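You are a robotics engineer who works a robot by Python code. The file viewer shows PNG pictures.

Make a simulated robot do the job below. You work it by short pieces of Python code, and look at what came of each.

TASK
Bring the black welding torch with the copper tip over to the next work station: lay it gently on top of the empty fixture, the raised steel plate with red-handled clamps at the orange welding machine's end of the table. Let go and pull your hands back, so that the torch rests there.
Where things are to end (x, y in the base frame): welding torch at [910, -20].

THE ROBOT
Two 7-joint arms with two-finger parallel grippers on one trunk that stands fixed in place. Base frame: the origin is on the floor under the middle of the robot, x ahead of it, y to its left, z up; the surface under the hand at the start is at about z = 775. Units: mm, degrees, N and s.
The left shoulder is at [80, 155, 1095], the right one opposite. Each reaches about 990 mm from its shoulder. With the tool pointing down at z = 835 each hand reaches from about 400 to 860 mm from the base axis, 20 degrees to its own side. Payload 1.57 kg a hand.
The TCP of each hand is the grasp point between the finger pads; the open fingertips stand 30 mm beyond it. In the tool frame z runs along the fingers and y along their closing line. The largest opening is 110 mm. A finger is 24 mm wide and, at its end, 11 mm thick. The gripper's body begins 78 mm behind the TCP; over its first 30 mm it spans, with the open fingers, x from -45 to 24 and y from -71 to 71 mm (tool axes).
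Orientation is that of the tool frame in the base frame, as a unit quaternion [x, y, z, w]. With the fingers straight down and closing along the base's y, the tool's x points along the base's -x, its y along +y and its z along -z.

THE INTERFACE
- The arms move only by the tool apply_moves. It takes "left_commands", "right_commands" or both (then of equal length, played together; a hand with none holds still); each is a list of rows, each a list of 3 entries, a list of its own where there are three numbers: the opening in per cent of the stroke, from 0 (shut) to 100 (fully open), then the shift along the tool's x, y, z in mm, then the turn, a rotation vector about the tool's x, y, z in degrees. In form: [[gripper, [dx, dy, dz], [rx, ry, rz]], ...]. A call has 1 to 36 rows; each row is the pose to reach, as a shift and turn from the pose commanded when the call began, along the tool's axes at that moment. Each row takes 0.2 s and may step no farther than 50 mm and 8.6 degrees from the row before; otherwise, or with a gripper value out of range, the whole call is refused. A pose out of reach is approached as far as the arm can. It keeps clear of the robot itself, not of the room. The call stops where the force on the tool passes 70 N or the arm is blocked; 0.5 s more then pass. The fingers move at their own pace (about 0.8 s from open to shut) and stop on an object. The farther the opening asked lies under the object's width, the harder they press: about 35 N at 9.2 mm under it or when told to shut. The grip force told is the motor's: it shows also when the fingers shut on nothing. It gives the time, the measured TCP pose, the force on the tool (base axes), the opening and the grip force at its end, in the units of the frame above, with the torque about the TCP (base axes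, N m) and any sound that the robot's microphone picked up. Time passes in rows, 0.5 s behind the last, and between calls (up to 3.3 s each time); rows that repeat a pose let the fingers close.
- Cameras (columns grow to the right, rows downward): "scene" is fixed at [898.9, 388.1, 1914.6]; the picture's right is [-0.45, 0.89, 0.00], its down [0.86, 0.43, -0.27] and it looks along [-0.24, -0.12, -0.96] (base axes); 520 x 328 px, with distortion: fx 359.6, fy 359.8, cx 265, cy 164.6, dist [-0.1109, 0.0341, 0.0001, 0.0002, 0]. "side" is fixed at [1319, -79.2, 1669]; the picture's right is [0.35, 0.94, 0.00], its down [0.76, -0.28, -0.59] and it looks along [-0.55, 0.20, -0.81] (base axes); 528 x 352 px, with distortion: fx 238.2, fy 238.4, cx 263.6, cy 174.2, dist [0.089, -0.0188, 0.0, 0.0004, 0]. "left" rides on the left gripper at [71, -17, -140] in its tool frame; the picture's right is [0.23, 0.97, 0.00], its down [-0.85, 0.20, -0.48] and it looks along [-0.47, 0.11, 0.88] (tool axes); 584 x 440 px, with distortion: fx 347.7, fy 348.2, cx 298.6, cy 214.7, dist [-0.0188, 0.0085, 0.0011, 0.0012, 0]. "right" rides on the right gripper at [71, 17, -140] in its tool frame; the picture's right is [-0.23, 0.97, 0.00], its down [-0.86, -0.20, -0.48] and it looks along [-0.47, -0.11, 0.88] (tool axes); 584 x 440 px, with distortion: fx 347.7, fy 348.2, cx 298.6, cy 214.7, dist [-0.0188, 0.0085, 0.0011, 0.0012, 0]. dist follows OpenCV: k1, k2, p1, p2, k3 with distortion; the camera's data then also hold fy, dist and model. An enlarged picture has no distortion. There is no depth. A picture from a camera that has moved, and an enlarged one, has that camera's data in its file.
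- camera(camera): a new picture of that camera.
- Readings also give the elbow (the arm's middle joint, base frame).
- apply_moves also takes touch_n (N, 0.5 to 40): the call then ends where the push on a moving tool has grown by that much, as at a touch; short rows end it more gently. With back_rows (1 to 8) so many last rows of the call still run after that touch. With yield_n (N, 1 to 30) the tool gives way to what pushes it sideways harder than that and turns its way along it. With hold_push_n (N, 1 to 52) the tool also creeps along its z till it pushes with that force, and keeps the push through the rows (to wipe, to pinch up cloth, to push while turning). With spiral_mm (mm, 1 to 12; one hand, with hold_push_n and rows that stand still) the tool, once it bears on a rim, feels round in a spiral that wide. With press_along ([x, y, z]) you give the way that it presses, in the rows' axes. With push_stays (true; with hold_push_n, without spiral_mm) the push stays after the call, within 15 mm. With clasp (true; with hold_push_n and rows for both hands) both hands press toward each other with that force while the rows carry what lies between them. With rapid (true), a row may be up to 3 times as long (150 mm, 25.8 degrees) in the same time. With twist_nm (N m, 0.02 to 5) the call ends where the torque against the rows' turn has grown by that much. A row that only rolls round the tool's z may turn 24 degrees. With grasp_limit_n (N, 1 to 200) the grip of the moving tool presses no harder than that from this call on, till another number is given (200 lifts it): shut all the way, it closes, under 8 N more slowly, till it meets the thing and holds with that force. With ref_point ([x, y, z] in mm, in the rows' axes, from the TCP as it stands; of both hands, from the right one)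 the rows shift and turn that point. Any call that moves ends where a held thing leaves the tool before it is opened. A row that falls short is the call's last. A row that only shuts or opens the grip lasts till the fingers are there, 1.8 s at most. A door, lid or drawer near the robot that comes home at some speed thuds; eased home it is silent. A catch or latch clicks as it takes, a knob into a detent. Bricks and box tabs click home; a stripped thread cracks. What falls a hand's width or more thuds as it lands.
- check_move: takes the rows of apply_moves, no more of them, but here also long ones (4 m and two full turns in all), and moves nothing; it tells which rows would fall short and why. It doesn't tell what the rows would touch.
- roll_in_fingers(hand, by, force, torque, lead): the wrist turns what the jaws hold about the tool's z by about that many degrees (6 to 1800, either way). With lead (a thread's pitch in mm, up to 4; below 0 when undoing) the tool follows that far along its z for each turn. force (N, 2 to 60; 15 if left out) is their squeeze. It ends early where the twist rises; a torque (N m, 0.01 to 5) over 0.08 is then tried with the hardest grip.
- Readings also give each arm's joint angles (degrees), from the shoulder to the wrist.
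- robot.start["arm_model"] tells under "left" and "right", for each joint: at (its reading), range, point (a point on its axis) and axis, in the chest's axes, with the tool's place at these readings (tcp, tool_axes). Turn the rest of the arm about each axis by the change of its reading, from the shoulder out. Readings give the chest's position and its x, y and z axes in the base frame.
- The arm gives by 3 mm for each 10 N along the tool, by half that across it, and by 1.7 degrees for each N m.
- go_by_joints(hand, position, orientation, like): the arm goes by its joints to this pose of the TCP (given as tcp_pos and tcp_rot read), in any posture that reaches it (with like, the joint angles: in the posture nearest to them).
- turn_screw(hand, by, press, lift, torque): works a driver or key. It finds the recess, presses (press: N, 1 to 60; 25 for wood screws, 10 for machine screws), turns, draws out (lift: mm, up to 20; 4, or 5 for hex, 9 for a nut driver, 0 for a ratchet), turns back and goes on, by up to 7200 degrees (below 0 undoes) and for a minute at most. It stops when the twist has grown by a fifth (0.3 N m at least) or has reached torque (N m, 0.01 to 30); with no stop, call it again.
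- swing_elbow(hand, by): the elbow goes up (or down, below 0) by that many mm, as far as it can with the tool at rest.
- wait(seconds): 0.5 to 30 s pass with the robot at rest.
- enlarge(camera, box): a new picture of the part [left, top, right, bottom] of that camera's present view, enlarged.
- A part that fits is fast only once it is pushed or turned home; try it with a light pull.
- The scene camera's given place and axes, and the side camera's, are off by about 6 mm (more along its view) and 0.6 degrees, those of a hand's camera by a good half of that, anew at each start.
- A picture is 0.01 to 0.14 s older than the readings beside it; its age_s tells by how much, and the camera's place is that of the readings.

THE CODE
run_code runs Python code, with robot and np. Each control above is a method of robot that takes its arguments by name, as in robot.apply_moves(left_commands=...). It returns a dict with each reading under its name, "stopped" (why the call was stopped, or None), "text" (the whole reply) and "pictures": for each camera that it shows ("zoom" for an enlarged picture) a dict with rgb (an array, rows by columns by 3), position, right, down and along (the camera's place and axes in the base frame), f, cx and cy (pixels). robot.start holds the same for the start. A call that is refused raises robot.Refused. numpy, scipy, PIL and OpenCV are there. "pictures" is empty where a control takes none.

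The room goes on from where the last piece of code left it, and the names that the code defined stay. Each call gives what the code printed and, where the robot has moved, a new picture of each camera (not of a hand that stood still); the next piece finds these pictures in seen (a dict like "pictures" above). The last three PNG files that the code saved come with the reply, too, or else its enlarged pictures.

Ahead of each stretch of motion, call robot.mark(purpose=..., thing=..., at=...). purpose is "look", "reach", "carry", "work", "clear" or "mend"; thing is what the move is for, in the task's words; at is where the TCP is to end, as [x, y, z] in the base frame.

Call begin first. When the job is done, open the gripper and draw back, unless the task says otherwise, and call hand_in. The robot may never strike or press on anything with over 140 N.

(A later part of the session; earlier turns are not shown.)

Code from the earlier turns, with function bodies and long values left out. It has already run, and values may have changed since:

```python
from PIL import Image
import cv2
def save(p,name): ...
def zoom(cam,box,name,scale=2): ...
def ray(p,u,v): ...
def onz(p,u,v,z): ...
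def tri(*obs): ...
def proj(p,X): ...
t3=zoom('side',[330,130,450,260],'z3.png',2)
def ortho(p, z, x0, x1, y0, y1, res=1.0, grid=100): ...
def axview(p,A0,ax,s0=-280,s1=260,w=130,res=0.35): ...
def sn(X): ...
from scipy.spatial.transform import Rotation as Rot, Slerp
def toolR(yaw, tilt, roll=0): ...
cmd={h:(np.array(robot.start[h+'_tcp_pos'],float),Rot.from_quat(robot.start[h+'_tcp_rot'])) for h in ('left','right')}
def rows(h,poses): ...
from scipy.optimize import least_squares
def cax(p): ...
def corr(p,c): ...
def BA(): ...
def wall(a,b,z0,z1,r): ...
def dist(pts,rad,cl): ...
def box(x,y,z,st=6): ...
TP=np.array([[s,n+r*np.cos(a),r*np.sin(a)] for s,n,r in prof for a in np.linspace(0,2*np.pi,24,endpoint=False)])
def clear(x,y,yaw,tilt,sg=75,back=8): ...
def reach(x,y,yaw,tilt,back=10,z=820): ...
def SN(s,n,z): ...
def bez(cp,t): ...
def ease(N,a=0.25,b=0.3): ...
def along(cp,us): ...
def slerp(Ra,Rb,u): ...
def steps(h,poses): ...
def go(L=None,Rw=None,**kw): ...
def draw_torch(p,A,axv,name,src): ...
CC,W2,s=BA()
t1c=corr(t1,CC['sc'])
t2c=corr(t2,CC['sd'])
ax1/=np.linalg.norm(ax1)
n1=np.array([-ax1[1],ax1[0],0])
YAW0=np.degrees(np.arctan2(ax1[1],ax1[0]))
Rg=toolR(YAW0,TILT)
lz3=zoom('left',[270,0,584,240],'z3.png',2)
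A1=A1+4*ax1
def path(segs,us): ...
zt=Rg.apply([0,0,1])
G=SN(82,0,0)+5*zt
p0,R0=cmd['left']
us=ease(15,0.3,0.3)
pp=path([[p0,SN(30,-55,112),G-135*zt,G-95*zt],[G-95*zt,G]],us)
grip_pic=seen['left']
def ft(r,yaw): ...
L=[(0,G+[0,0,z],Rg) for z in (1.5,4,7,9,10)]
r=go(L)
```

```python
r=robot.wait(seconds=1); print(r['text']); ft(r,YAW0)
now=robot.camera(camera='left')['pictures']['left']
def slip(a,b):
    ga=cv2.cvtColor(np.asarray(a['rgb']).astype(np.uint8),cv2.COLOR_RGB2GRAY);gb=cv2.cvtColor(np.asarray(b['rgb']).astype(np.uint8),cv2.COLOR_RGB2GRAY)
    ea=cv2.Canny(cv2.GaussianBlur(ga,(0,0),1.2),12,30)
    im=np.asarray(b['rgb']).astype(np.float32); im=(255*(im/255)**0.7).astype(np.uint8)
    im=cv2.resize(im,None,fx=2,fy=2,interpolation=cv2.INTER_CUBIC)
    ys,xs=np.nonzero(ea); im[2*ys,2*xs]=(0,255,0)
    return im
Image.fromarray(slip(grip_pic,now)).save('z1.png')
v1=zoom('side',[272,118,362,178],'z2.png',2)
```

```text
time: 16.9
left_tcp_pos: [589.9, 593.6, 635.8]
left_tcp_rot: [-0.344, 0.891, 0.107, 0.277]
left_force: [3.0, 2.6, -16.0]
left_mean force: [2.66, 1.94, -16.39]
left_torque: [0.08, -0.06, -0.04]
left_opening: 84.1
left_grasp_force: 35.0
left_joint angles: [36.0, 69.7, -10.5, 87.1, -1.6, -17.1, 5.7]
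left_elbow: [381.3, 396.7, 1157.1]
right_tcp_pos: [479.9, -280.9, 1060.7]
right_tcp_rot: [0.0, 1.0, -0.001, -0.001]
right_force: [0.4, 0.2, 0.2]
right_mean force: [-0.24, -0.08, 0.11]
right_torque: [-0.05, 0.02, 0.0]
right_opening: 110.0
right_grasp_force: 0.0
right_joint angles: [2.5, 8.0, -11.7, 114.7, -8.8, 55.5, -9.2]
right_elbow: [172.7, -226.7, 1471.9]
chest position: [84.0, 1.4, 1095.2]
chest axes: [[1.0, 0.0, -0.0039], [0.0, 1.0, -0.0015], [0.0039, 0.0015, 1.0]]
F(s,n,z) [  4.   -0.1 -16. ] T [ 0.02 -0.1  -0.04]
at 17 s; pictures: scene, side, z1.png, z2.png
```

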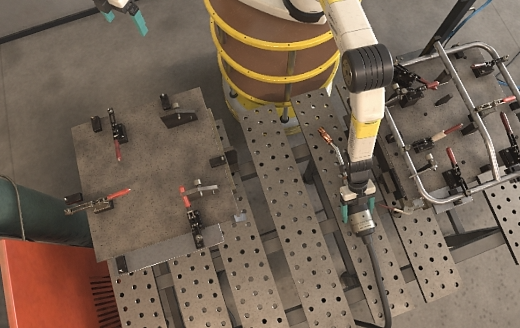

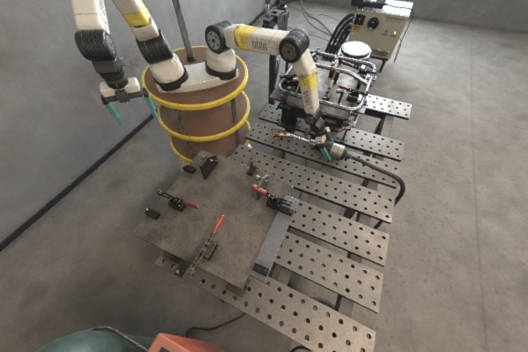

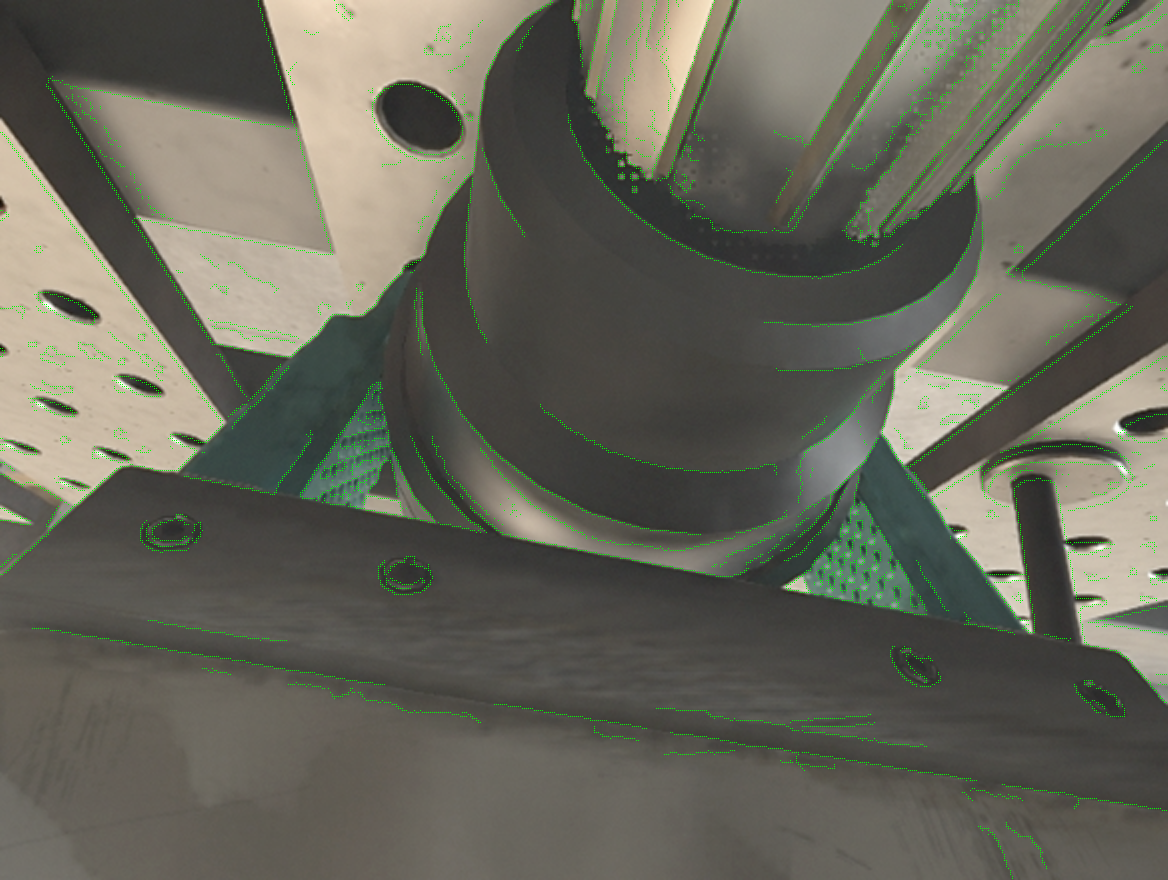

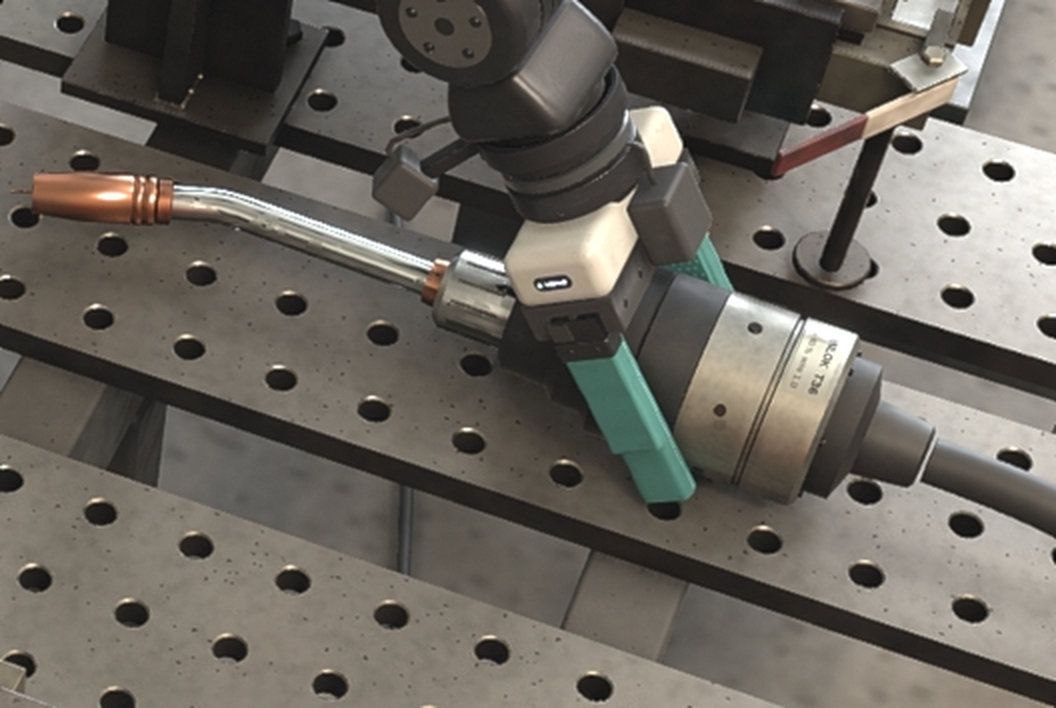

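```python
p0=cmd['left'][0]
end=G-12*n1+[0,0,40]
us=ease(10,0.4,0.4)
L=[(0,p,Rg) for p in along([p0,G+[0,0,28],end],us)]
robot.mark(purpose='carry',thing='welding torch',at=end.round(1).tolist())
r=go(L); ft(r,YAW0); print(end)
now=robot.camera(camera='left')['pictures']['left']
Image.fromarray(slip(grip_pic,now)).save('z1.png')
h2=zoom('side',[260,80,440,240],'z3.png',2)
```

```text
time: 19.1
left_tcp_pos: [600.0, 585.2, 672.2]
left_tcp_rot: [-0.346, 0.892, 0.106, 0.272]
left_force: [4.4, 4.2, -17.9]
left_torque: [-0.23, 0.28, 0.07]
left_opening: 84.1
left_grasp_force: 34.6
left_joint angles: [33.5, 65.1, -11.5, 90.1, -0.1, -14.4, 5.9]
left_elbow: [387.1, 384.3, 1189.0]
right_tcp_pos: [479.9, -280.9, 1060.7]
right_tcp_rot: [0.0, 1.0, -0.001, -0.001]
right_force: [-0.3, -0.2, -0.4]
right_torque: [0.01, 0.0, 0.0]
right_opening: 110.0
right_grasp_force: 0.0
right_joint angles: [2.5, 8.0, -11.7, 114.7, -8.8, 55.4, -9.2]
right_elbow: [170.7, -227.2, 1471.3]
left joints allow a turn about the tool's z of: [300.0, -300.0]
chest position: [84.2, 1.5, 1095.2]
chest axes: [[1.0, 0.0, -0.0041], [0.0, 1.0, -0.0016], [0.0041, 0.0016, 1.0]]
F(s,n,z) [  6.1   0.1 -17.9] T [0.02 0.36 0.07]
[600.1103922  585.55681624 673.90423978]
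at 19 s; pictures: scene, left, side, z1.png, z3.png
```

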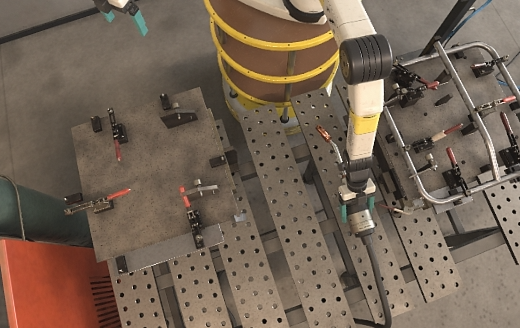

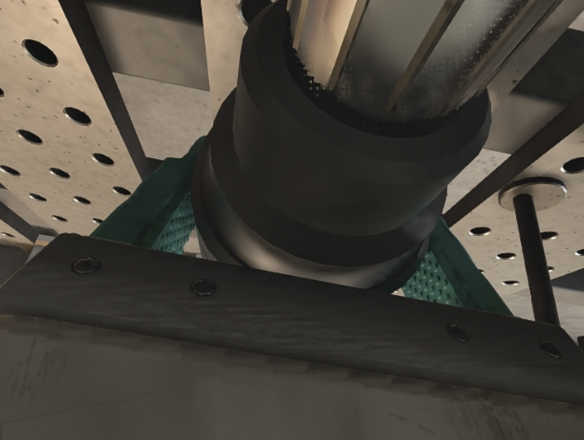

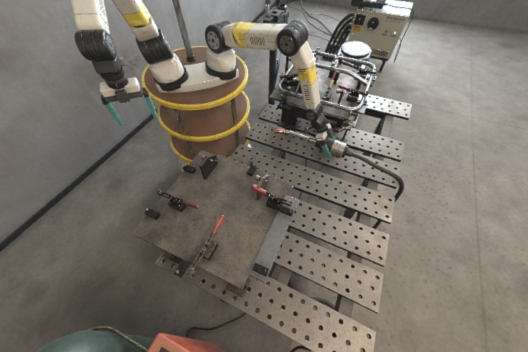

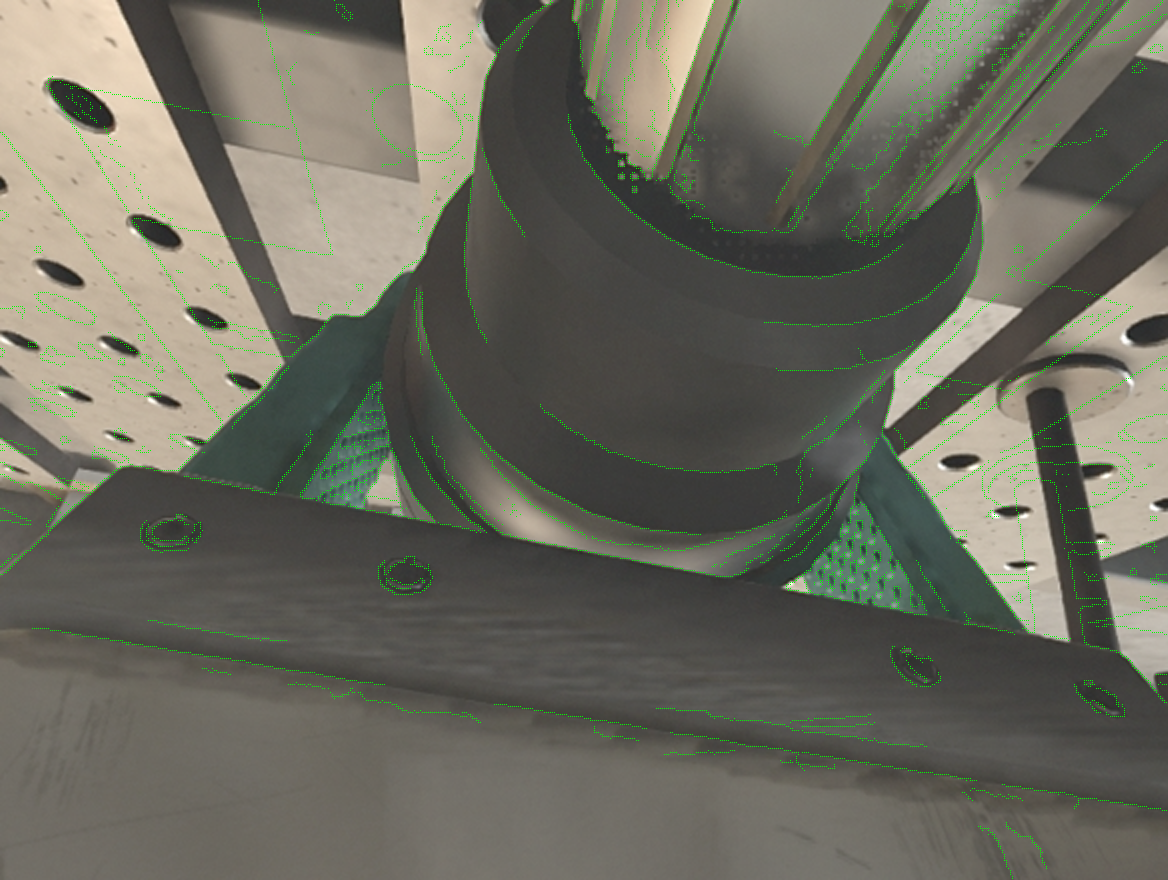

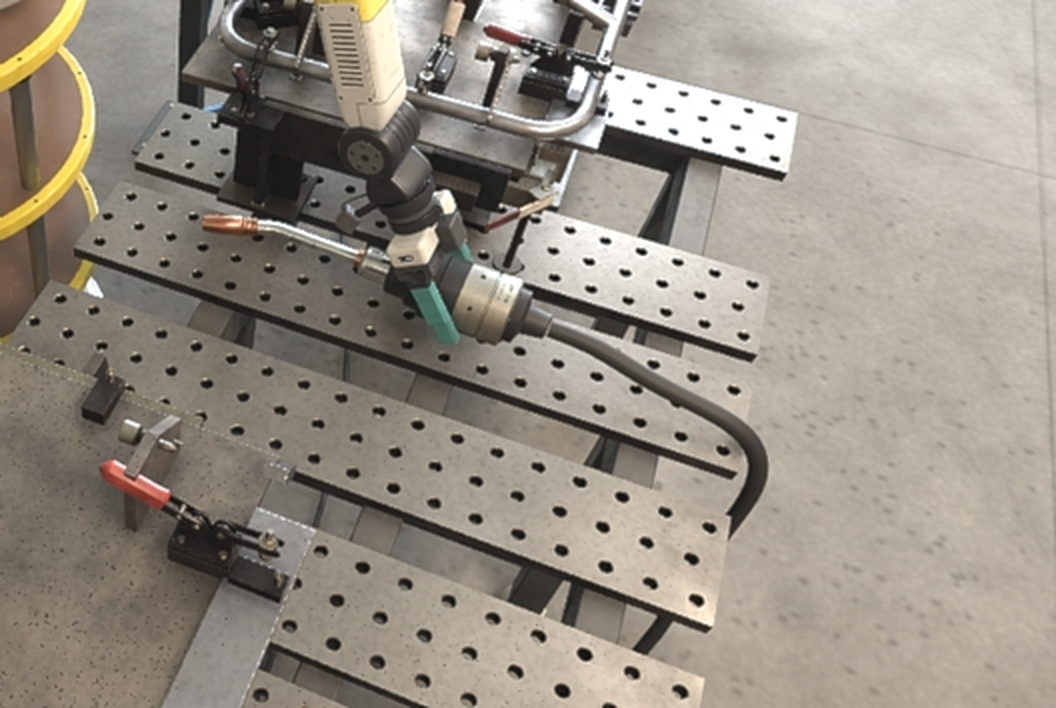

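```python
def UV(u,v,z): return np.array([(u-v)/2**.5,(u+v)/2**.5,z])
def toUV(p): return np.round([(p[0]+p[1])/2**.5,(p[1]-p[0])/2**.5,p[2]])
p0=cmd['left'][0]; print(toUV(p0))
end=UV(915,-68,770)
us=ease(18,0.3,0.3)
pp=along([p0,UV(838,-55,690),UV(865,-62,725),end],us)
lev=[(W2['lever tip']-[0,0,5],W2['lever mid']-[0,0,3],8)]
GR2=np.vstack([box((-12,12),(42,58),(-78,30)),box((-12,12),(-58,-42),(-78,30)),box((-24,24),(-71,71),(-140,-78)),box((-45,0),(-22,22),(-130,-78))])
print([round(dist(Rg.apply(GR2)+p,0,lev)) for p in pp])
print([round(dist(Rot.from_euler('z',YAW0,degrees=True).apply(TP-[82,0,0])+p-5*zt,0,lev)) for p in pp])
L=[(0,p,Rg) for p in pp]; print(steps('left',L))
robot.mark(purpose='carry',thing='welding torch',at=end.round(1).tolist())
r=go(L); ft(r,YAW0); print(end)
now=robot.camera(camera='left')['pictures']['left']
Image.fromarray(slip(grip_pic,now)).save('z1.png')
h2=zoom('side',[260,80,440,240],'z3.png',2)
```

```text
[838. -10. 674.]
[21, 21, 21, 21, 23, 25, 29, 34, 37, 40, 44, 50, 57, 64, 69, 73, 76, 77]
[38, 39, 41, 44, 47, 50, 52, 53, 55, 56, 57, 59, 63, 67, 70, 72, 73, 74]
(np.float64(11.6), np.float64(0.0))
time: 23.8
left_tcp_pos: [694.0, 596.9, 770.8]
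left_tcp_rot: [-0.344, 0.89, 0.11, 0.28]
left_force: [0.8, 0.8, -18.5]
left_torque: [-0.27, 0.48, 0.09]
left_opening: 84.0
left_grasp_force: 35.2
left_joint angles: [25.5, 61.2, -16.9, 77.4, 5.1, 2.8, 6.7]
left_elbow: [399.3, 345.9, 1221.0]
right_tcp_pos: [479.9, -280.8, 1060.7]
right_tcp_rot: [0.0, 1.0, -0.001, -0.001]
right_force: [-0.5, 0.9, -0.4]
right_torque: [0.01, -0.03, -0.01]
right_opening: 110.0
right_grasp_force: 0.0
right_joint angles: [2.5, 7.9, -11.7, 114.7, -8.9, 55.4, -9.2]
right_elbow: [170.7, -227.2, 1471.3]
left joints allow a turn about the tool's z of: [250.0, -230.0]
chest position: [84.3, 1.3, 1095.2]
chest axes: [[1.0, 0.0, -0.0042], [0.0, 1.0, -0.0014], [0.0042, 0.0014, 1.0]]
F(s,n,z) [  1.1   0.  -18.5] T [0.13 0.54 0.09]
[695.08596591 598.91944367 770.        ]
at 24 s; pictures: scene, left, side, z1.png, z3.png
```

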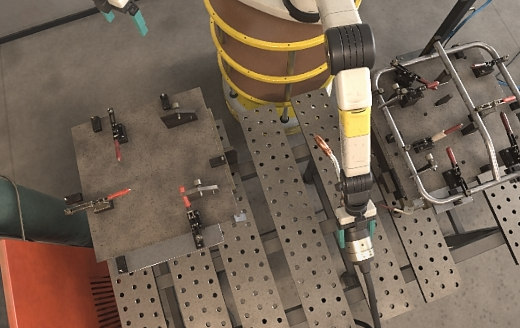

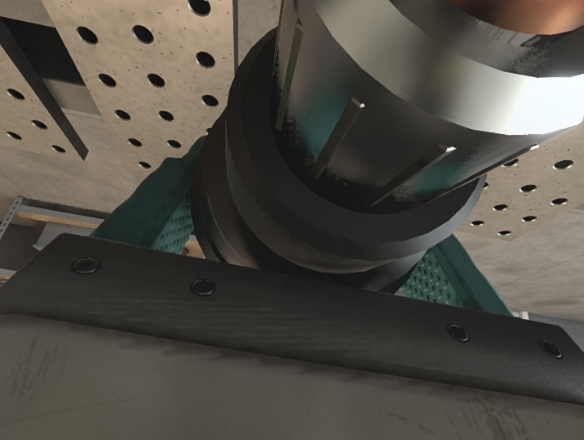

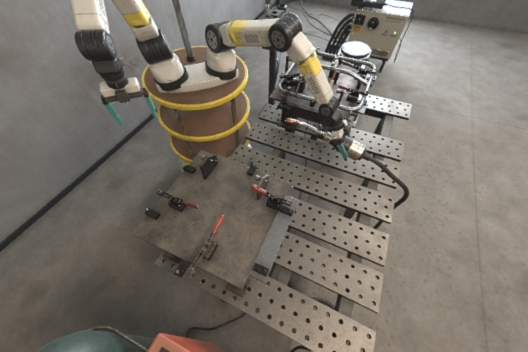

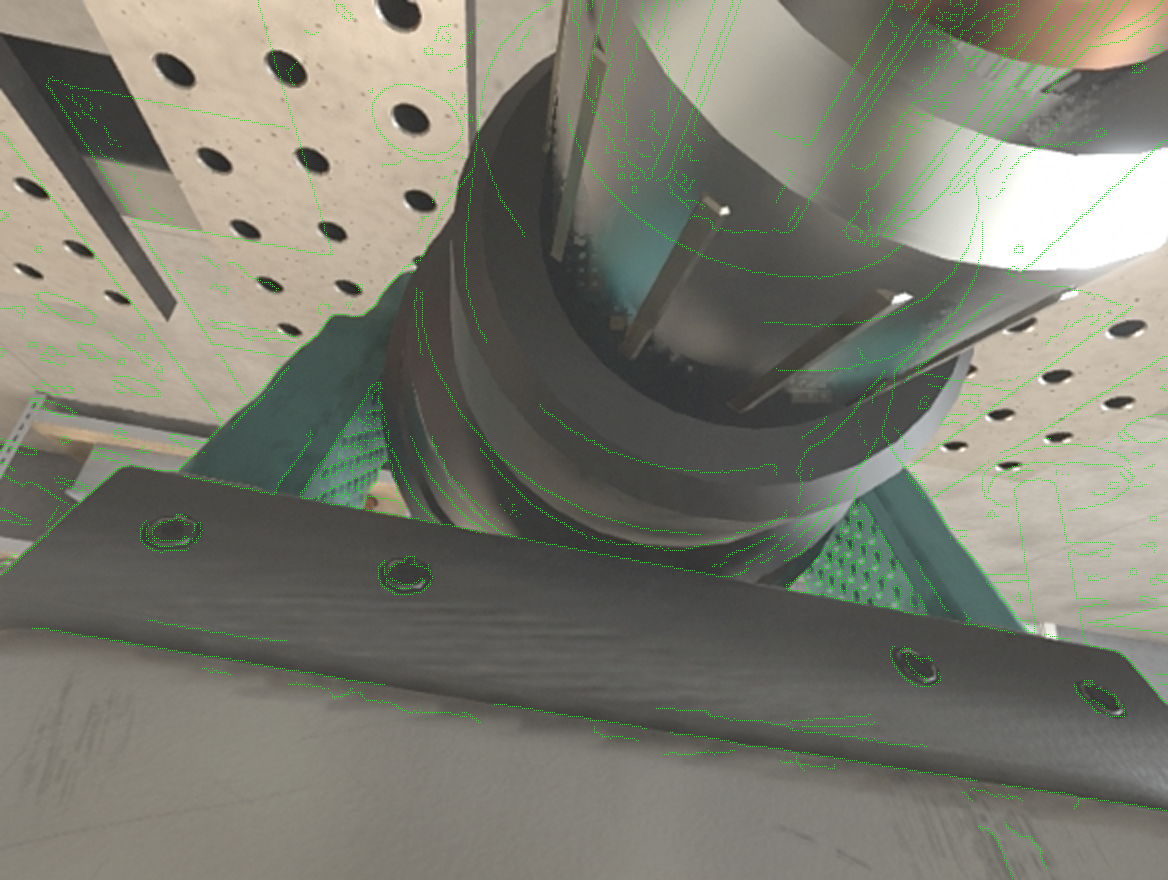

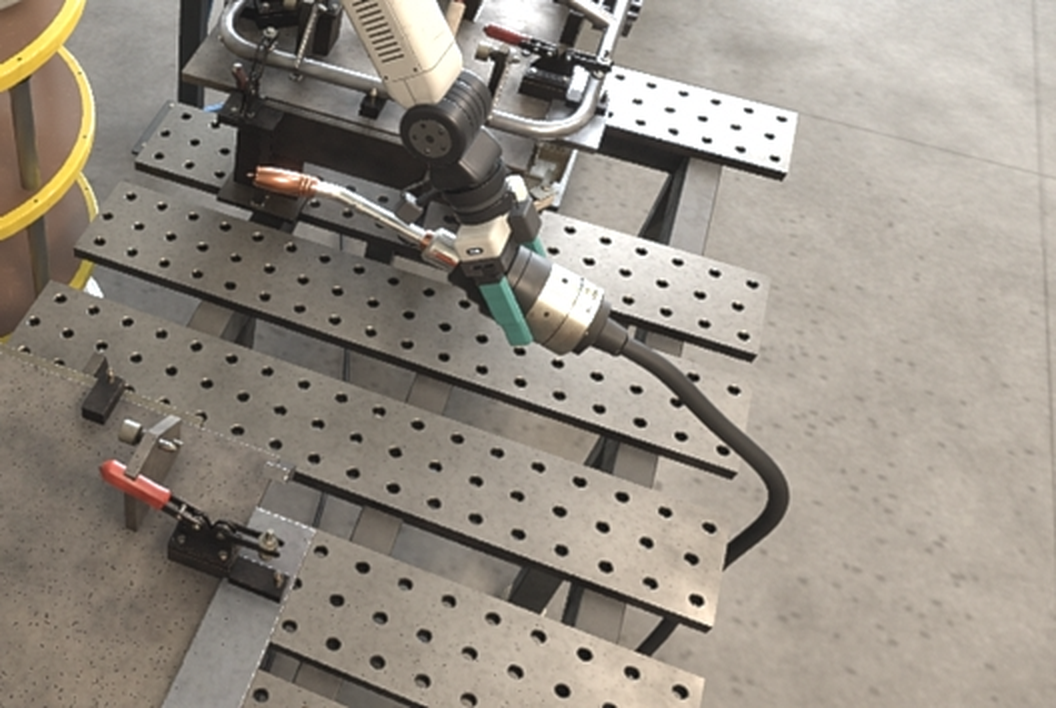

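```python
u1=zoom('scene',[290,125,400,300],'z1.png',3)
u2=zoom('side',[278,105,378,172],'z2.png',3)
ref2=now
```

```text
at 24 s; pictures: z1.png, z2.png
```

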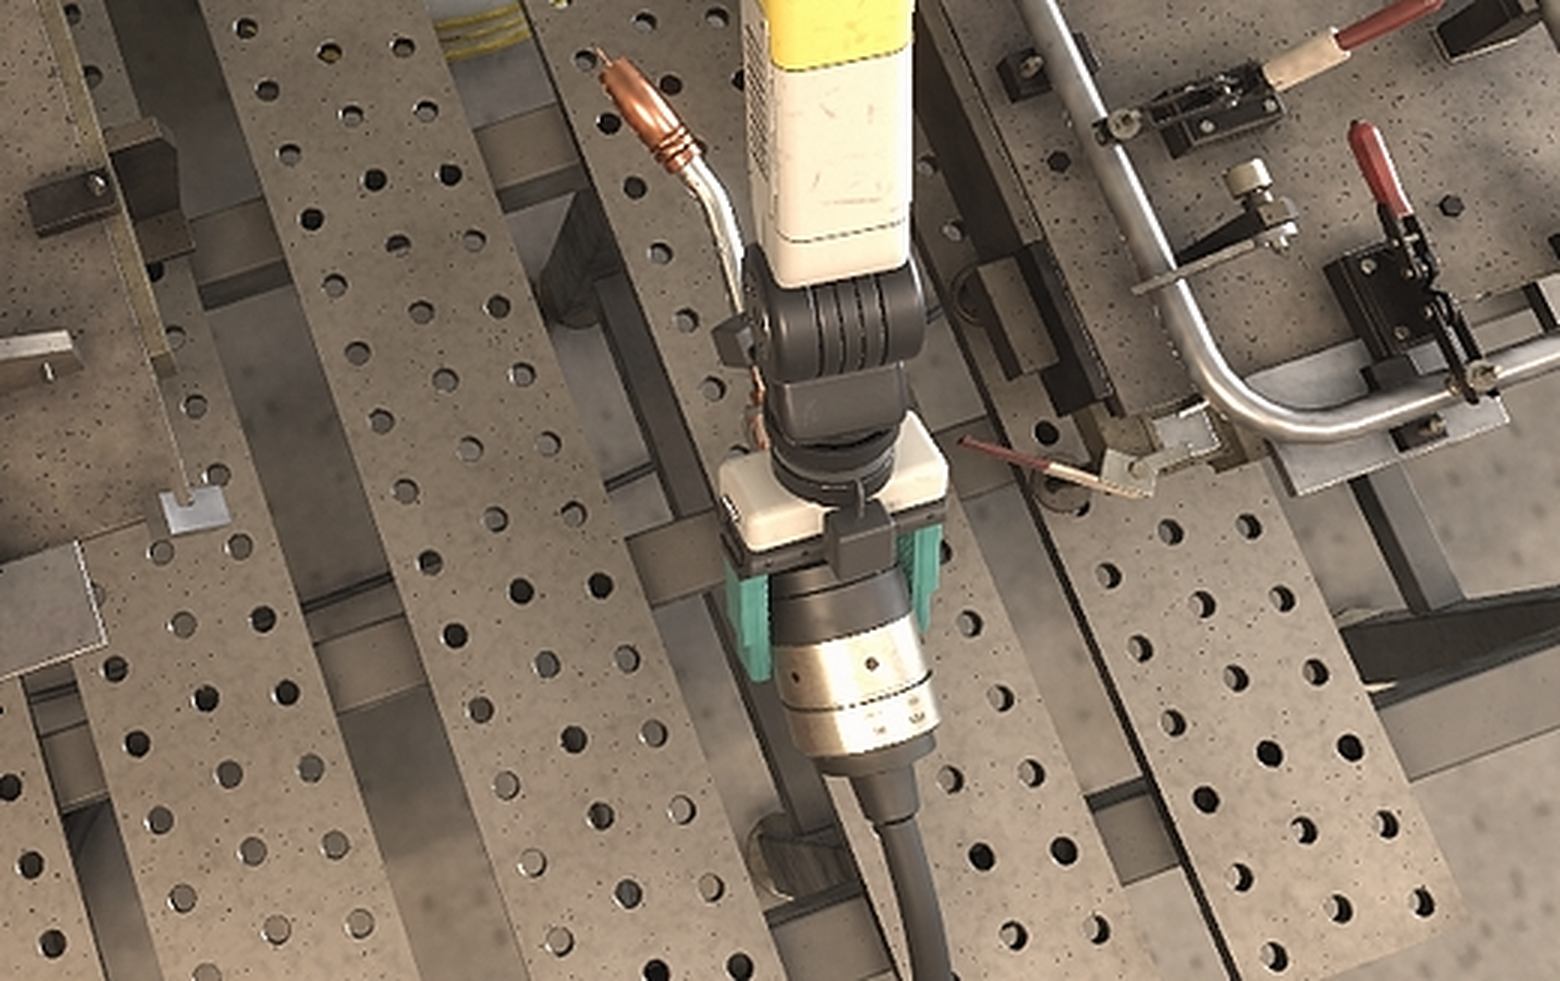

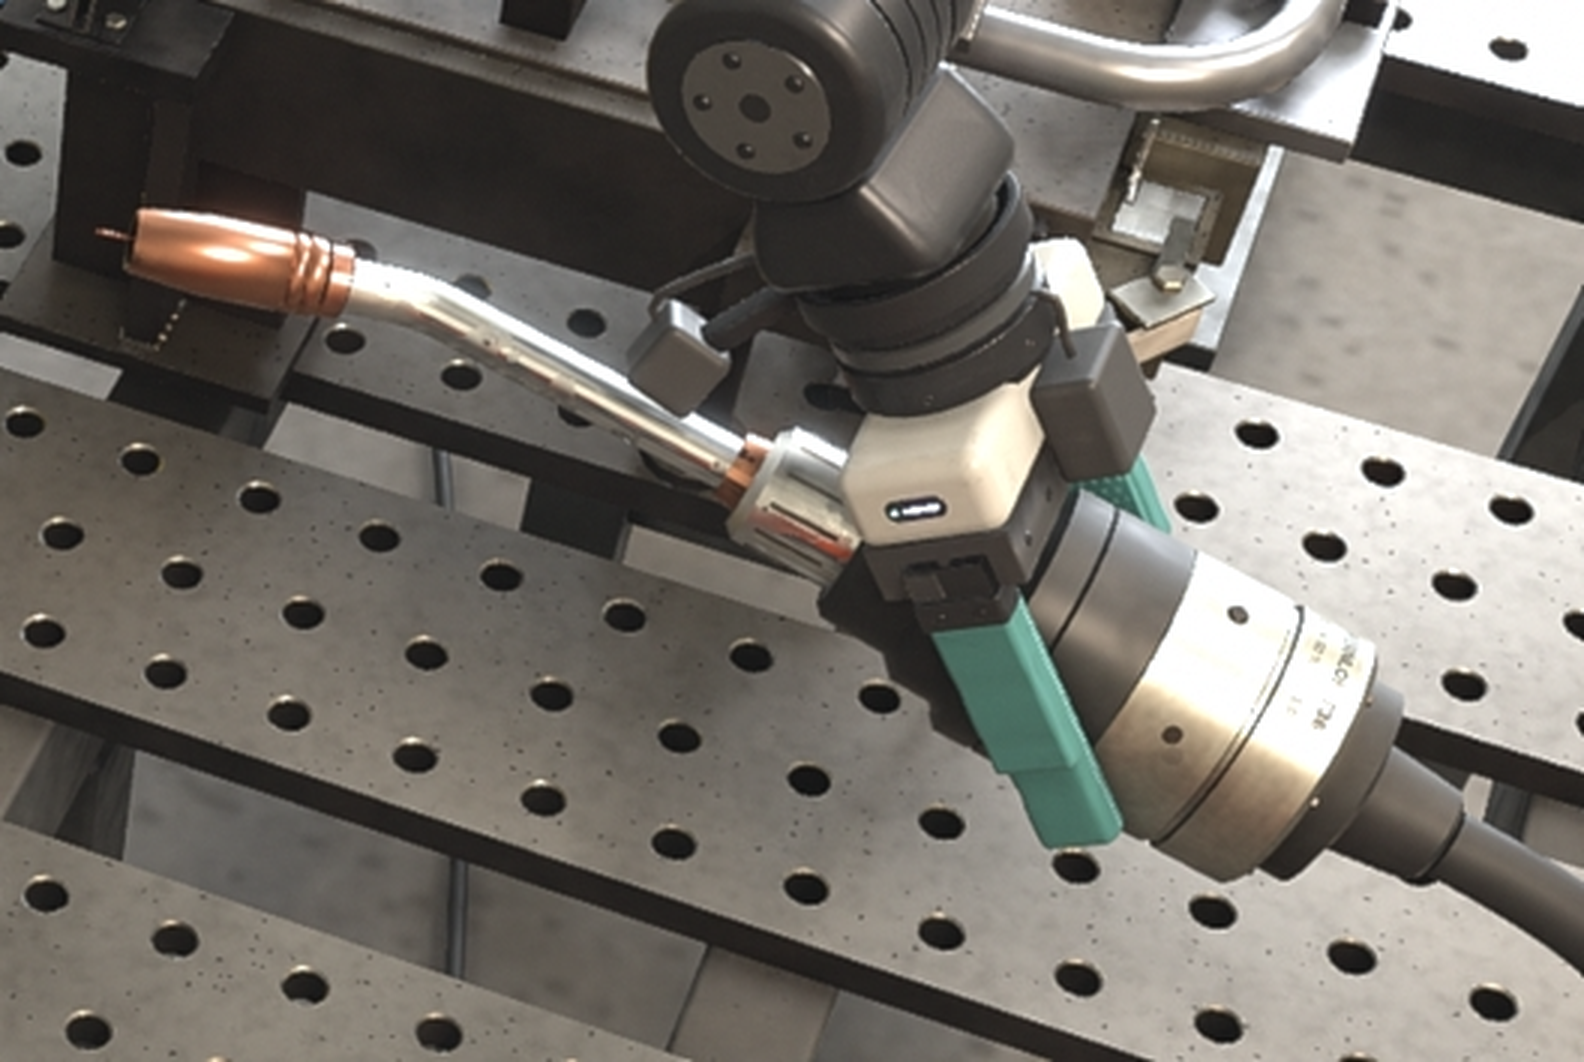

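```python
# torch model points in the torch frame (s,n,z) from the start pictures
Aorig=np.array([524.8,536.2,639.7]); R_or=Rot.from_euler('z',YAW0,degrees=True)
TM={k:R_or.inv().apply(tri((t1c,*a),(t2c,*b))[0]-Aorig) for k,a,b in [('screw1',(872,722),(1127,497)),('screw2',(783,750),(1074,622)),('wire',(531,56),(15,291)),('cable',(918,928),(1388,695))]}
print(TM)
def fit_torch(pa,pb,obs):
    pa=corr(pa,CC['sc']);pb=corr(pb,CC['sd'])
    X=[];M=[]
    for k,(a,b) in obs.items():
        x,e=tri((pa,*a),(pb,*b));X.append(x);M.append(TM[k]);print(k,x,e)
    X=np.array(X);M=np.array(M)
    R,_=Rot.align_vectors(X-X.mean(0),M-M.mean(0));t=X.mean(0)-R.apply(M.mean(0))
    print('yaw,pitch,roll',R.as_euler('ZYX',degrees=True).round(1),'origin',t.round(1),'res',np.linalg.norm(R.apply(M)+t-X,axis=1).round(1));return t,R
tt,Rt=fit_torch(u1,u2,{'screw1':((871,663),(1238,614)),'screw2':((795,677),(1172,735)),'wire':((599,48),(96,232)),'cable':((896,818),(1447,848))})
pm=np.array(r['left_tcp_pos']);Rm=Rot.from_quat(r['left_tcp_rot'])
print('TCP in torch',Rt.inv().apply(pm-tt).round(1))
for s_,r_ in [(-40,20),(-3,29),(2,29),(25,29),(30,36),(48,43),(52,43)]: print(s_,r_,Rm.inv().apply(Rt.apply([s_,0,r_])+tt-pm).round(1))
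o,d=ray(now,320,276); o=Rm.inv().apply(o-pm); d=Rm.inv().apply(d); print('rail edge',o+d*(-78-o[2])/d[2])
```

```text
{'screw1': array([108.45383502,  -0.51543211,  43.3       ]), 'screw2': array([108.21048974, -38.8167478 ,  22.7       ]), 'wire': array([-261.03626293,  -37.19945474,    0.3       ]), 'cable': array([ 2.03552825e+02,  8.63255508e-02, -2.00000000e+00])}
screw1 [715.7 620.  808. ] [0.1, 0.1]
screw2 [738.2 589.1 788. ] [0.1, 0.1]
wire [469.9 339.9 845.5] [0.8, 0.8]
cable [778.5 679.7 741.1] [0.3, 0.3]
yaw,pitch,roll [43.  12.4 -0.5] origin [631.7 542.1 788.4] res [1.  0.9 1.5 3.2]
TCP in torch [84.8 -2.5  0.7]
-40 20 [  70.2    1.4 -105. ]
-3 29 [ 38.6   1.9 -83.8]
2 29 [ 35.2   2.  -80.1]
25 29 [ 19.6   2.2 -63.2]
30 36 [ 11.1   2.4 -64.2]
48 43 [ -6.2   2.7 -55.7]
52 43 [ -8.9   2.8 -52.7]
rail edge [ 26.87455458  -0.31602304 -78.        ]
at 24 s; pictures: none, as the robot has not moved
```

```python
def bright(p,k=2):
    im=np.asarray(p['rgb']).astype(np.float32); im=(255*(im/255)**0.55).astype(np.uint8)
    return cv2.resize(im,None,fx=k,fy=k,interpolation=cv2.INTER_CUBIC)
pg=np.array([591.2,595.1,632.8]);Rgm=Rot.from_quat([-0.344,0.89,0.108,0.279])
t0=Aorig+2*ax1-1.5*n1
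ga=corr(grip_pic,CC['l']);ga['scale']=2;gb=corr(ref2,CC['l']);gb['scale']=2
ribs=[((650,178),(627,357)),((783,228),(738,410))]
Xs=[]
for a,b in ribs:
    o,d=ray(ga,*a);o=R_or.inv().apply(o-t0);d=R_or.inv().apply(d)
    A_=d[1]**2+d[2]**2;B_=o[1]*d[1]+o[2]*d[2];C_=o[1]**2+o[2]**2-21**2
    X=o+d*(-B_-np.sqrt(B_*B_-A_*C_))/A_;Xs.append(X);print(X.round(1))
tc0=R_or.inv().apply(pg-t0);print('TCP in torch at grip',tc0.round(1))
for pitch in (11.8,12.4,13):
    Rt_=Rm*Rgm.inv()*R_or*Rot.from_euler('y',pitch,degrees=True)
    f=lambda x: np.concatenate([proj(gb,pm+Rt_.apply(X-[x[0],tc0[1],x[1]]))[0]-b for X,(a,b) in zip(Xs,ribs)])
    s_=least_squares(f,[85,0]);print(pitch,s_.x.round(1),s_.fun.round(1))
Image.fromarray(np.hstack([bright(grip_pic)[:640,340:1168],bright(ref2)[:640,340:1168]])).save('z1.png')
```

```text
[ -5.4 -10.   18.4]
[-5.7  2.1 20.9]
TCP in torch at grip [86.7  0.1 -6.9]
11.8 [87.2 -1.7] [-20.2  -3.    6.6   0.2]
12.4 [87.4 -0.8] [-20.2  -3.    6.6   0.3]
13 [87.6  0.2] [-20.1  -3.1   6.6   0.3]
at 24 s; pictures: z1.png
```

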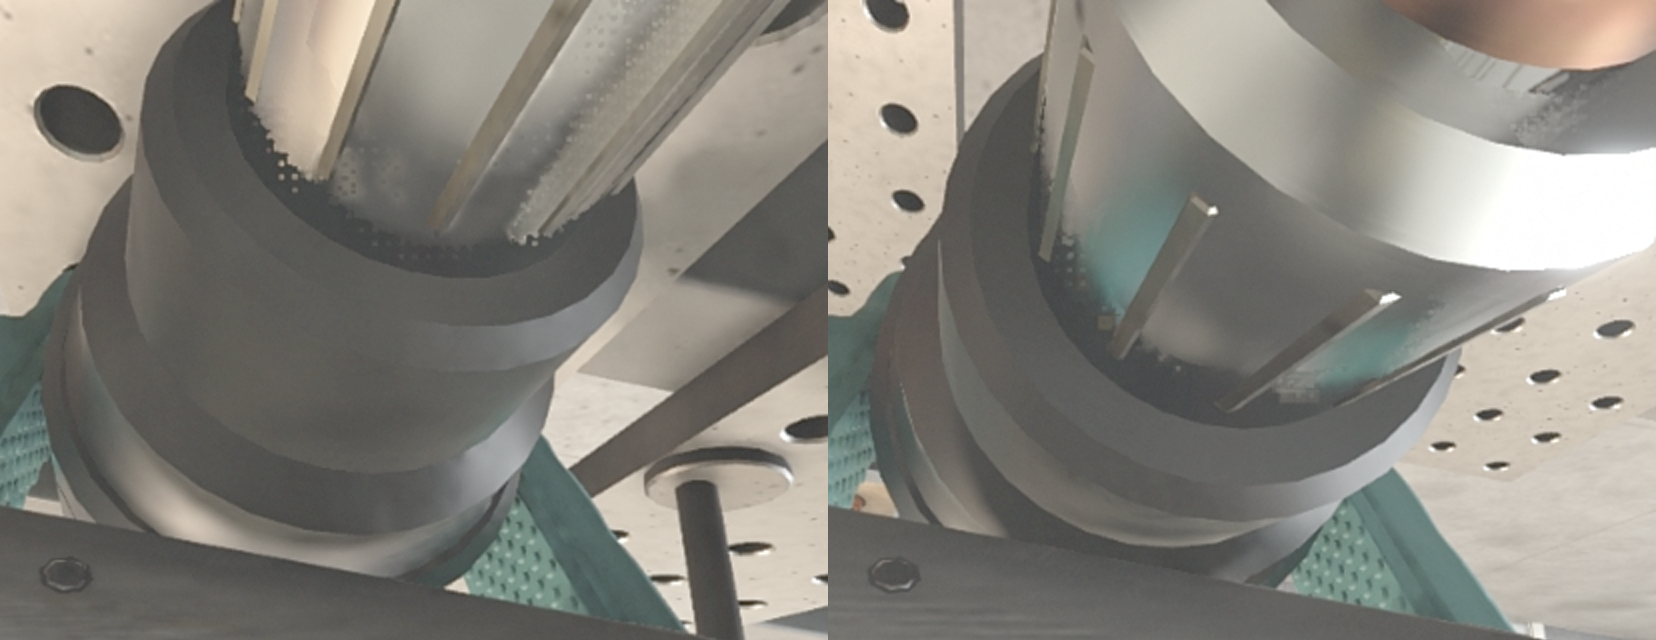

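```python
t3c=corr(t3,CC['sd'])
print('slat corners',toUV(onz(t3c,572,313,596)),toUV(onz(t3c,591,200,596)),toUV(onz(t3c,563,372,596)),toUV(onz(t3c,541,501,596)),toUV(onz(t3c,531,568,596)),'lever',toUV(W2['lever tip']))
p0,R0=cmd['left']
end=UV(915,-42,652)
us=ease(16,0.3,0.35)
pp=along([p0,UV(915,-66,690),UV(915,-42,690),end],us)
L=[(0,p,toolR(YAW0+(46-YAW0)*u,35+11*u**2)) for p,u in zip(pp,us)]
print(steps('left',L),[round(dist(R.apply(GR2)+p,0,lev)) for g,p,R in L])
robot.mark(purpose='mend',thing='welding torch',at=UV(915,-42,639).round(1).tolist())
r=go(L); ft(r,46)
R1=cmd['left'][1]
if not r['stopped']:
    r=go([(0,end-[0,0,z],R1) for z in (3,6,9,12,14,16,18,20,22)],touch_n=11); ft(r,46)
h2=zoom('side',[260,80,440,240],'z3.png',2)
u2=zoom('side',[278,115,378,182],'z2.png',2)
```

```text
slat corners [1216.  -71.  596.] [1216.   82.  596.] [1216. -143.  596.] [1216. -287.  596.] [1217. -355.  596.] lever [844.  47. 749.]
(np.float64(11.3), np.float64(1.5)) [76, 75, 70, 63, 54, 45, 36, 28, 23, 19, 15, 13, 12, 12, 12, 12]
time: 27.7
left_tcp_pos: [677.1, 615.9, 652.5]
left_tcp_rot: [-0.355, 0.848, 0.154, 0.362]
left_force: [-0.7, -0.7, -16.4]
left_torque: [0.08, 0.03, -0.01]
left_opening: 84.1
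left_grasp_force: 35.2
left_joint angles: [26.8, 77.2, -19.6, 73.8, 9.9, -20.0, 9.5]
left_elbow: [423.8, 351.0, 1116.5]
right_tcp_pos: [479.8, -280.8, 1060.7]
right_tcp_rot: [0.0, 1.0, -0.001, -0.001]
right_force: [0.5, -0.6, 0.0]
right_torque: [-0.04, 0.0, -0.01]
right_opening: 110.0
right_grasp_force: 0.2
right_joint angles: [2.5, 8.0, -11.7, 114.7, -8.9, 55.4, -9.1]
right_elbow: [170.7, -227.2, 1471.3]
left joints allow a turn about the tool's z of: [300.0, -290.0]
chest position: [84.1, 1.2, 1095.2]
chest axes: [[1.0, 0.0, -0.0041], [0.0, 1.0, -0.0013], [0.0041, 0.0013, 1.0]]
F(s,n,z) [ -1.    0.  -16.4] T [ 0.08 -0.04 -0.01]
time: 29.8
left_tcp_pos: [676.7, 616.6, 639.9]
left_tcp_rot: [-0.359, 0.845, 0.155, 0.365]
left_force: [1.4, -0.6, -12.8]
left_torque: [0.37, -0.27, -0.07]
left_opening: 84.0
left_grasp_force: 34.6
left_joint angles: [26.9, 79.1, -19.8, 72.1, 10.7, -20.2, 9.6]
left_elbow: [422.5, 347.5, 1102.9]
right_tcp_pos: [480.0, -280.8, 1060.7]
right_tcp_rot: [0.0, 1.0, -0.001, -0.001]
right_force: [-0.6, 1.0, -0.2]
right_torque: [0.01, 0.0, -0.02]
right_opening: 110.0
right_grasp_force: 0.0
right_joint angles: [2.4, 8.0, -11.7, 114.7, -8.9, 55.5, -9.1]
right_elbow: [174.2, -230.5, 1472.1]
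left joints allow a turn about the tool's z of: [300.0, -290.0]
chest position: [84.0, 1.0, 1095.2]
chest axes: [[1.0, 0.0, -0.0039], [0.0, 1.0, -0.0011], [0.0039, 0.0011, 1.0]]
stopped in row 8 (left hand): the force on the tool changed by as much as was asked; the commanded pose now lies on the row's line, as far along as the tool got
F(s,n,z) [  0.5  -1.4 -12.8] T [ 0.06 -0.45 -0.07]
at 30 s; pictures: scene, left, side, z3.png, z2.png
```

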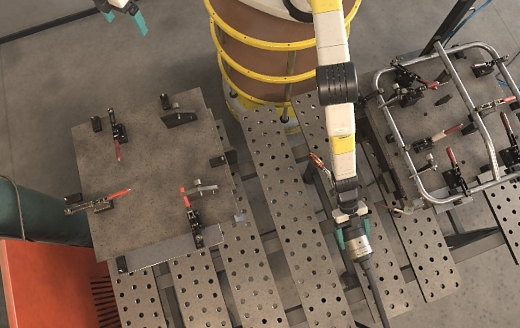

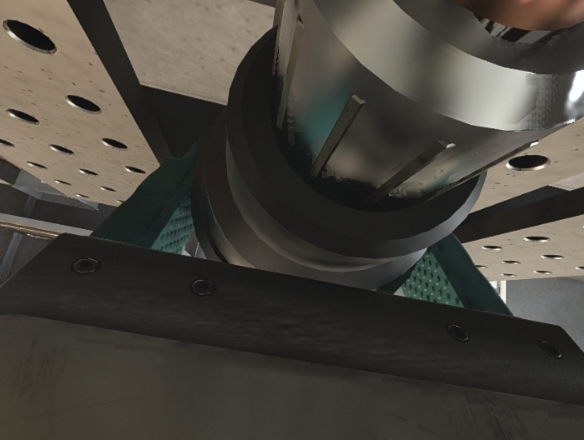

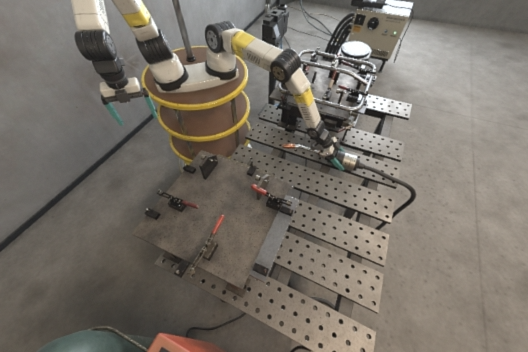

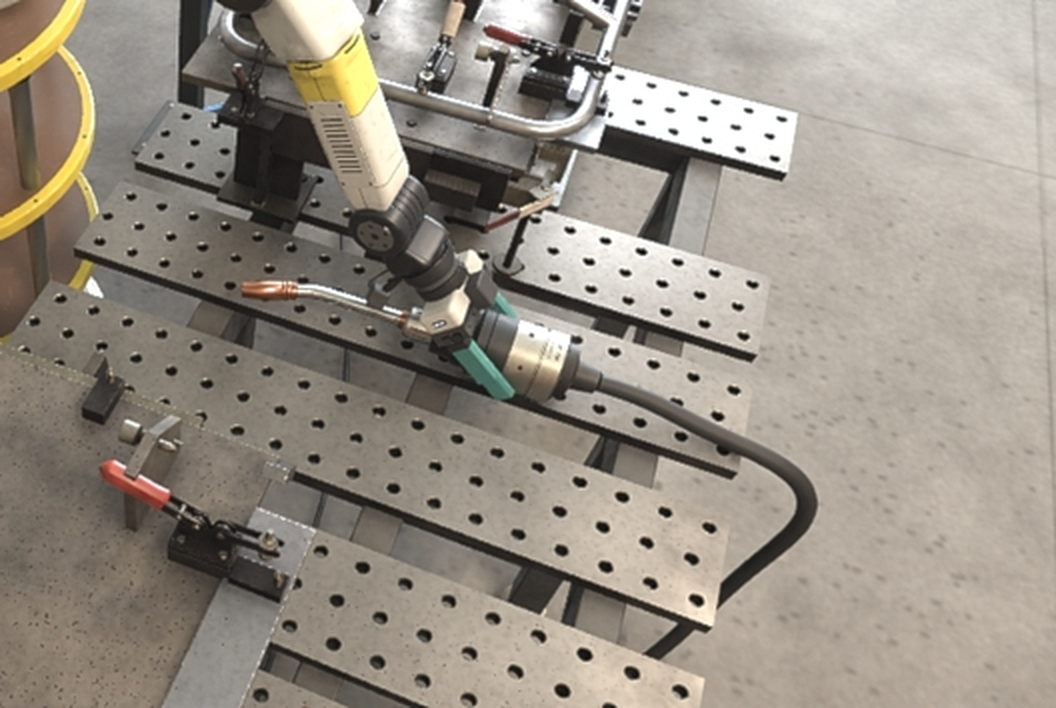

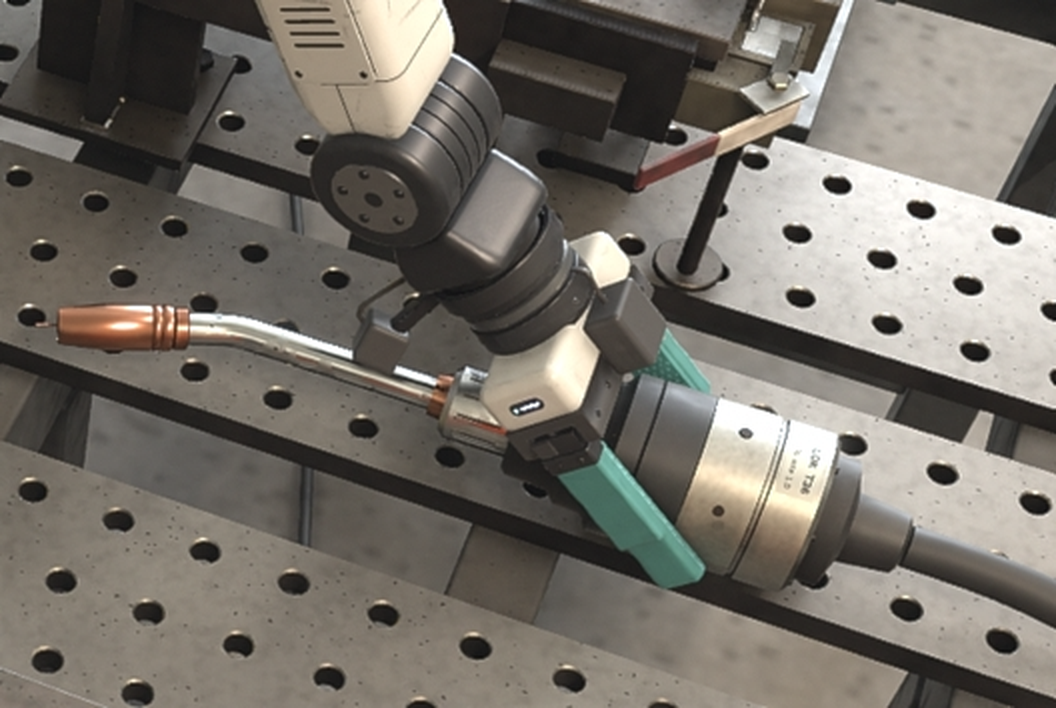

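```python
ZP=779
caps={'B':[(W2['clampB tip']+[4,-4,0],W2['clampB hstart'],8),(W2['clampB hstart'],W2['clampB spindle'],10)]+wall(np.array([965,-150.]),np.array([995,-180.]),779,800,15),
'A':[(W2['clampA tip'],W2['clampA hstart'],8),(W2['clampA hstart'],W2['clampA spindle'],10)]+wall(np.array([752,-235.]),np.array([725,-264.]),779,800,20),
'C':[(W2['clampC tip']+[4,4,0],W2['clampC hstart'],9),(W2['clampC hstart'],W2['clampC spindle'],10)]+wall(np.array([868,120.]),np.array([890,145.]),779,800,20),
'br1':wall(W2['br1 bottom']-[7,0,0],np.array([568,-45.]),779,873,6),
'br2':wall(W2['br2 top']-[7,0,0],W2['br2 topfar'],779,870,6),
'D':wall(np.array([1085,-28.]),np.array([1112,0.]),780,785,15)}
GR3=np.vstack([box((-12,12),(42,57),(-5,30),4),box((-12,12),(-57,-42),(-5,30),4),box((-12,12),(42,62),(-78,-5),4),box((-12,12),(-62,-42),(-78,-5),4),box((-24,24),(-71,71),(-138,-78)),box((58,98),(-37,0),(-172,-132))])
def clear2(x,y,yaw,tilt,sg,dz=-5,roll=0):
    c=np.array([x,y,ZP+43]);R=toolR(yaw,tilt,roll)
    g=R.apply(GR3)+c+[0,0,dz]; t=Rot.from_euler('z',yaw,degrees=True).apply(TP-[sg,0,0])+c
    g=g[g[:,2]<915]
    return {k:(round(dist(g,0,v)),round(dist(t,0,v))) for k,v in caps.items()}
out=[]
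for tilt in (30,34,38,42):
  for yaw in (-14,-10,-6,24,28,32,36):
    for x in (885,900,915,930,945):
      for y in (-4,2,8,14,20):
        rc=reach(x,y,yaw,tilt,0,817)
        if rc>738: continue
        c=clear2(x,y,yaw,tilt,106)
        m=min(min(v) for k,v in c.items() if k!='D')
        com=np.array([x,y])-40*np.array([np.cos(np.radians(yaw)),np.sin(np.radians(yaw))])
        out.append((m,round(np.hypot(com[0]-910,com[1]+20)),tilt,yaw,x,y,round(rc),c))
out.sort(key=lambda o:-(o[0]-0.1*o[1]))
for o in [o for o in out if o[3]<0][:8]: print(o)
print()
for o in [o for o in out if o[3]>0][:8]: print(o)
```

```text
(25, 33, 34, -6, 930, 2, 731, {'B': (25, 51), 'A': (102, 134), 'C': (26, 29), 'br1': (145, 34), 'br2': (33, 26), 'D': (119, 11)})
(23, 23, 38, -10, 945, -4, 734, {'B': (23, 50), 'A': (103, 137), 'C': (29, 32), 'br1': (154, 51), 'br2': (41, 29), 'D': (107, 11)})
(24, 33, 38, -6, 945, 8, 733, {'B': (28, 58), 'A': (110, 145), 'C': (27, 31), 'br1': (154, 37), 'br2': (37, 24), 'D': (103, 11)})
(23, 23, 42, -10, 945, -4, 723, {'B': (23, 50), 'A': (102, 137), 'C': (29, 32), 'br1': (150, 51), 'br2': (33, 29), 'D': (107, 11)})
(23, 27, 38, -6, 945, 2, 734, {'B': (23, 53), 'A': (105, 140), 'C': (30, 34), 'br1': (150, 31), 'br2': (37, 29), 'D': (104, 11)})
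(23, 27, 42, -6, 945, 2, 722, {'B': (23, 53), 'A': (103, 140), 'C': (25, 34), 'br1': (146, 31), 'br2': (29, 29), 'D': (103, 11)})
(23, 29, 38, -10, 945, 2, 733, {'B': (28, 55), 'A': (109, 143), 'C': (23, 28), 'br1': (158, 57), 'br2': (41, 24), 'D': (107, 11)})
(23, 29, 42, -10, 945, 2, 722, {'B': (28, 55), 'A': (108, 143), 'C': (23, 28), 'br1': (154, 57), 'br2': (32, 24), 'D': (106, 11)})

(11, 59, 30, 32, 885, 2, 737, {'B': (11, 39), 'A': (68, 85), 'C': (13, 47), 'br1': (108, 17), 'br2': (25, 44), 'D': (134, 102)})
(11, 59, 34, 32, 885, 2, 729, {'B': (11, 39), 'A': (66, 85), 'C': (13, 47), 'br1': (97, 17), 'br2': (25, 44), 'D': (133, 102)})
(11, 59, 38, 32, 885, 2, 721, {'B': (11, 39), 'A': (64, 85), 'C': (13, 47), 'br1': (88, 17), 'br2': (25, 44), 'D': (132, 102)})
(11, 59, 42, 32, 885, 2, 715, {'B': (11, 39), 'A': (56, 85), 'C': (14, 47), 'br1': (82, 17), 'br2': (25, 44), 'D': (131, 102)})
(10, 58, 34, 36, 885, 8, 734, {'B': (10, 40), 'A': (60, 83), 'C': (13, 41), 'br1': (102, 31), 'br2': (20, 40), 'D': (131, 119)})
(9, 58, 38, 36, 885, 8, 728, {'B': (9, 40), 'A': (59, 83), 'C': (13, 41), 'br1': (94, 31), 'br2': (20, 40), 'D': (130, 119)})
(9, 58, 42, 36, 885, 8, 722, {'B': (9, 40), 'A': (59, 83), 'C': (13, 41), 'br1': (88, 31), 'br2': (20, 40), 'D': (129, 119)})
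(9, 59, 30, 32, 885, 8, 735, {'B': (16, 44), 'A': (73, 90), 'C': (9, 42), 'br1': (109, 12), 'br2': (19, 39), 'D': (134, 106)})
at 30 s; pictures: none, as the robot has not moved
```

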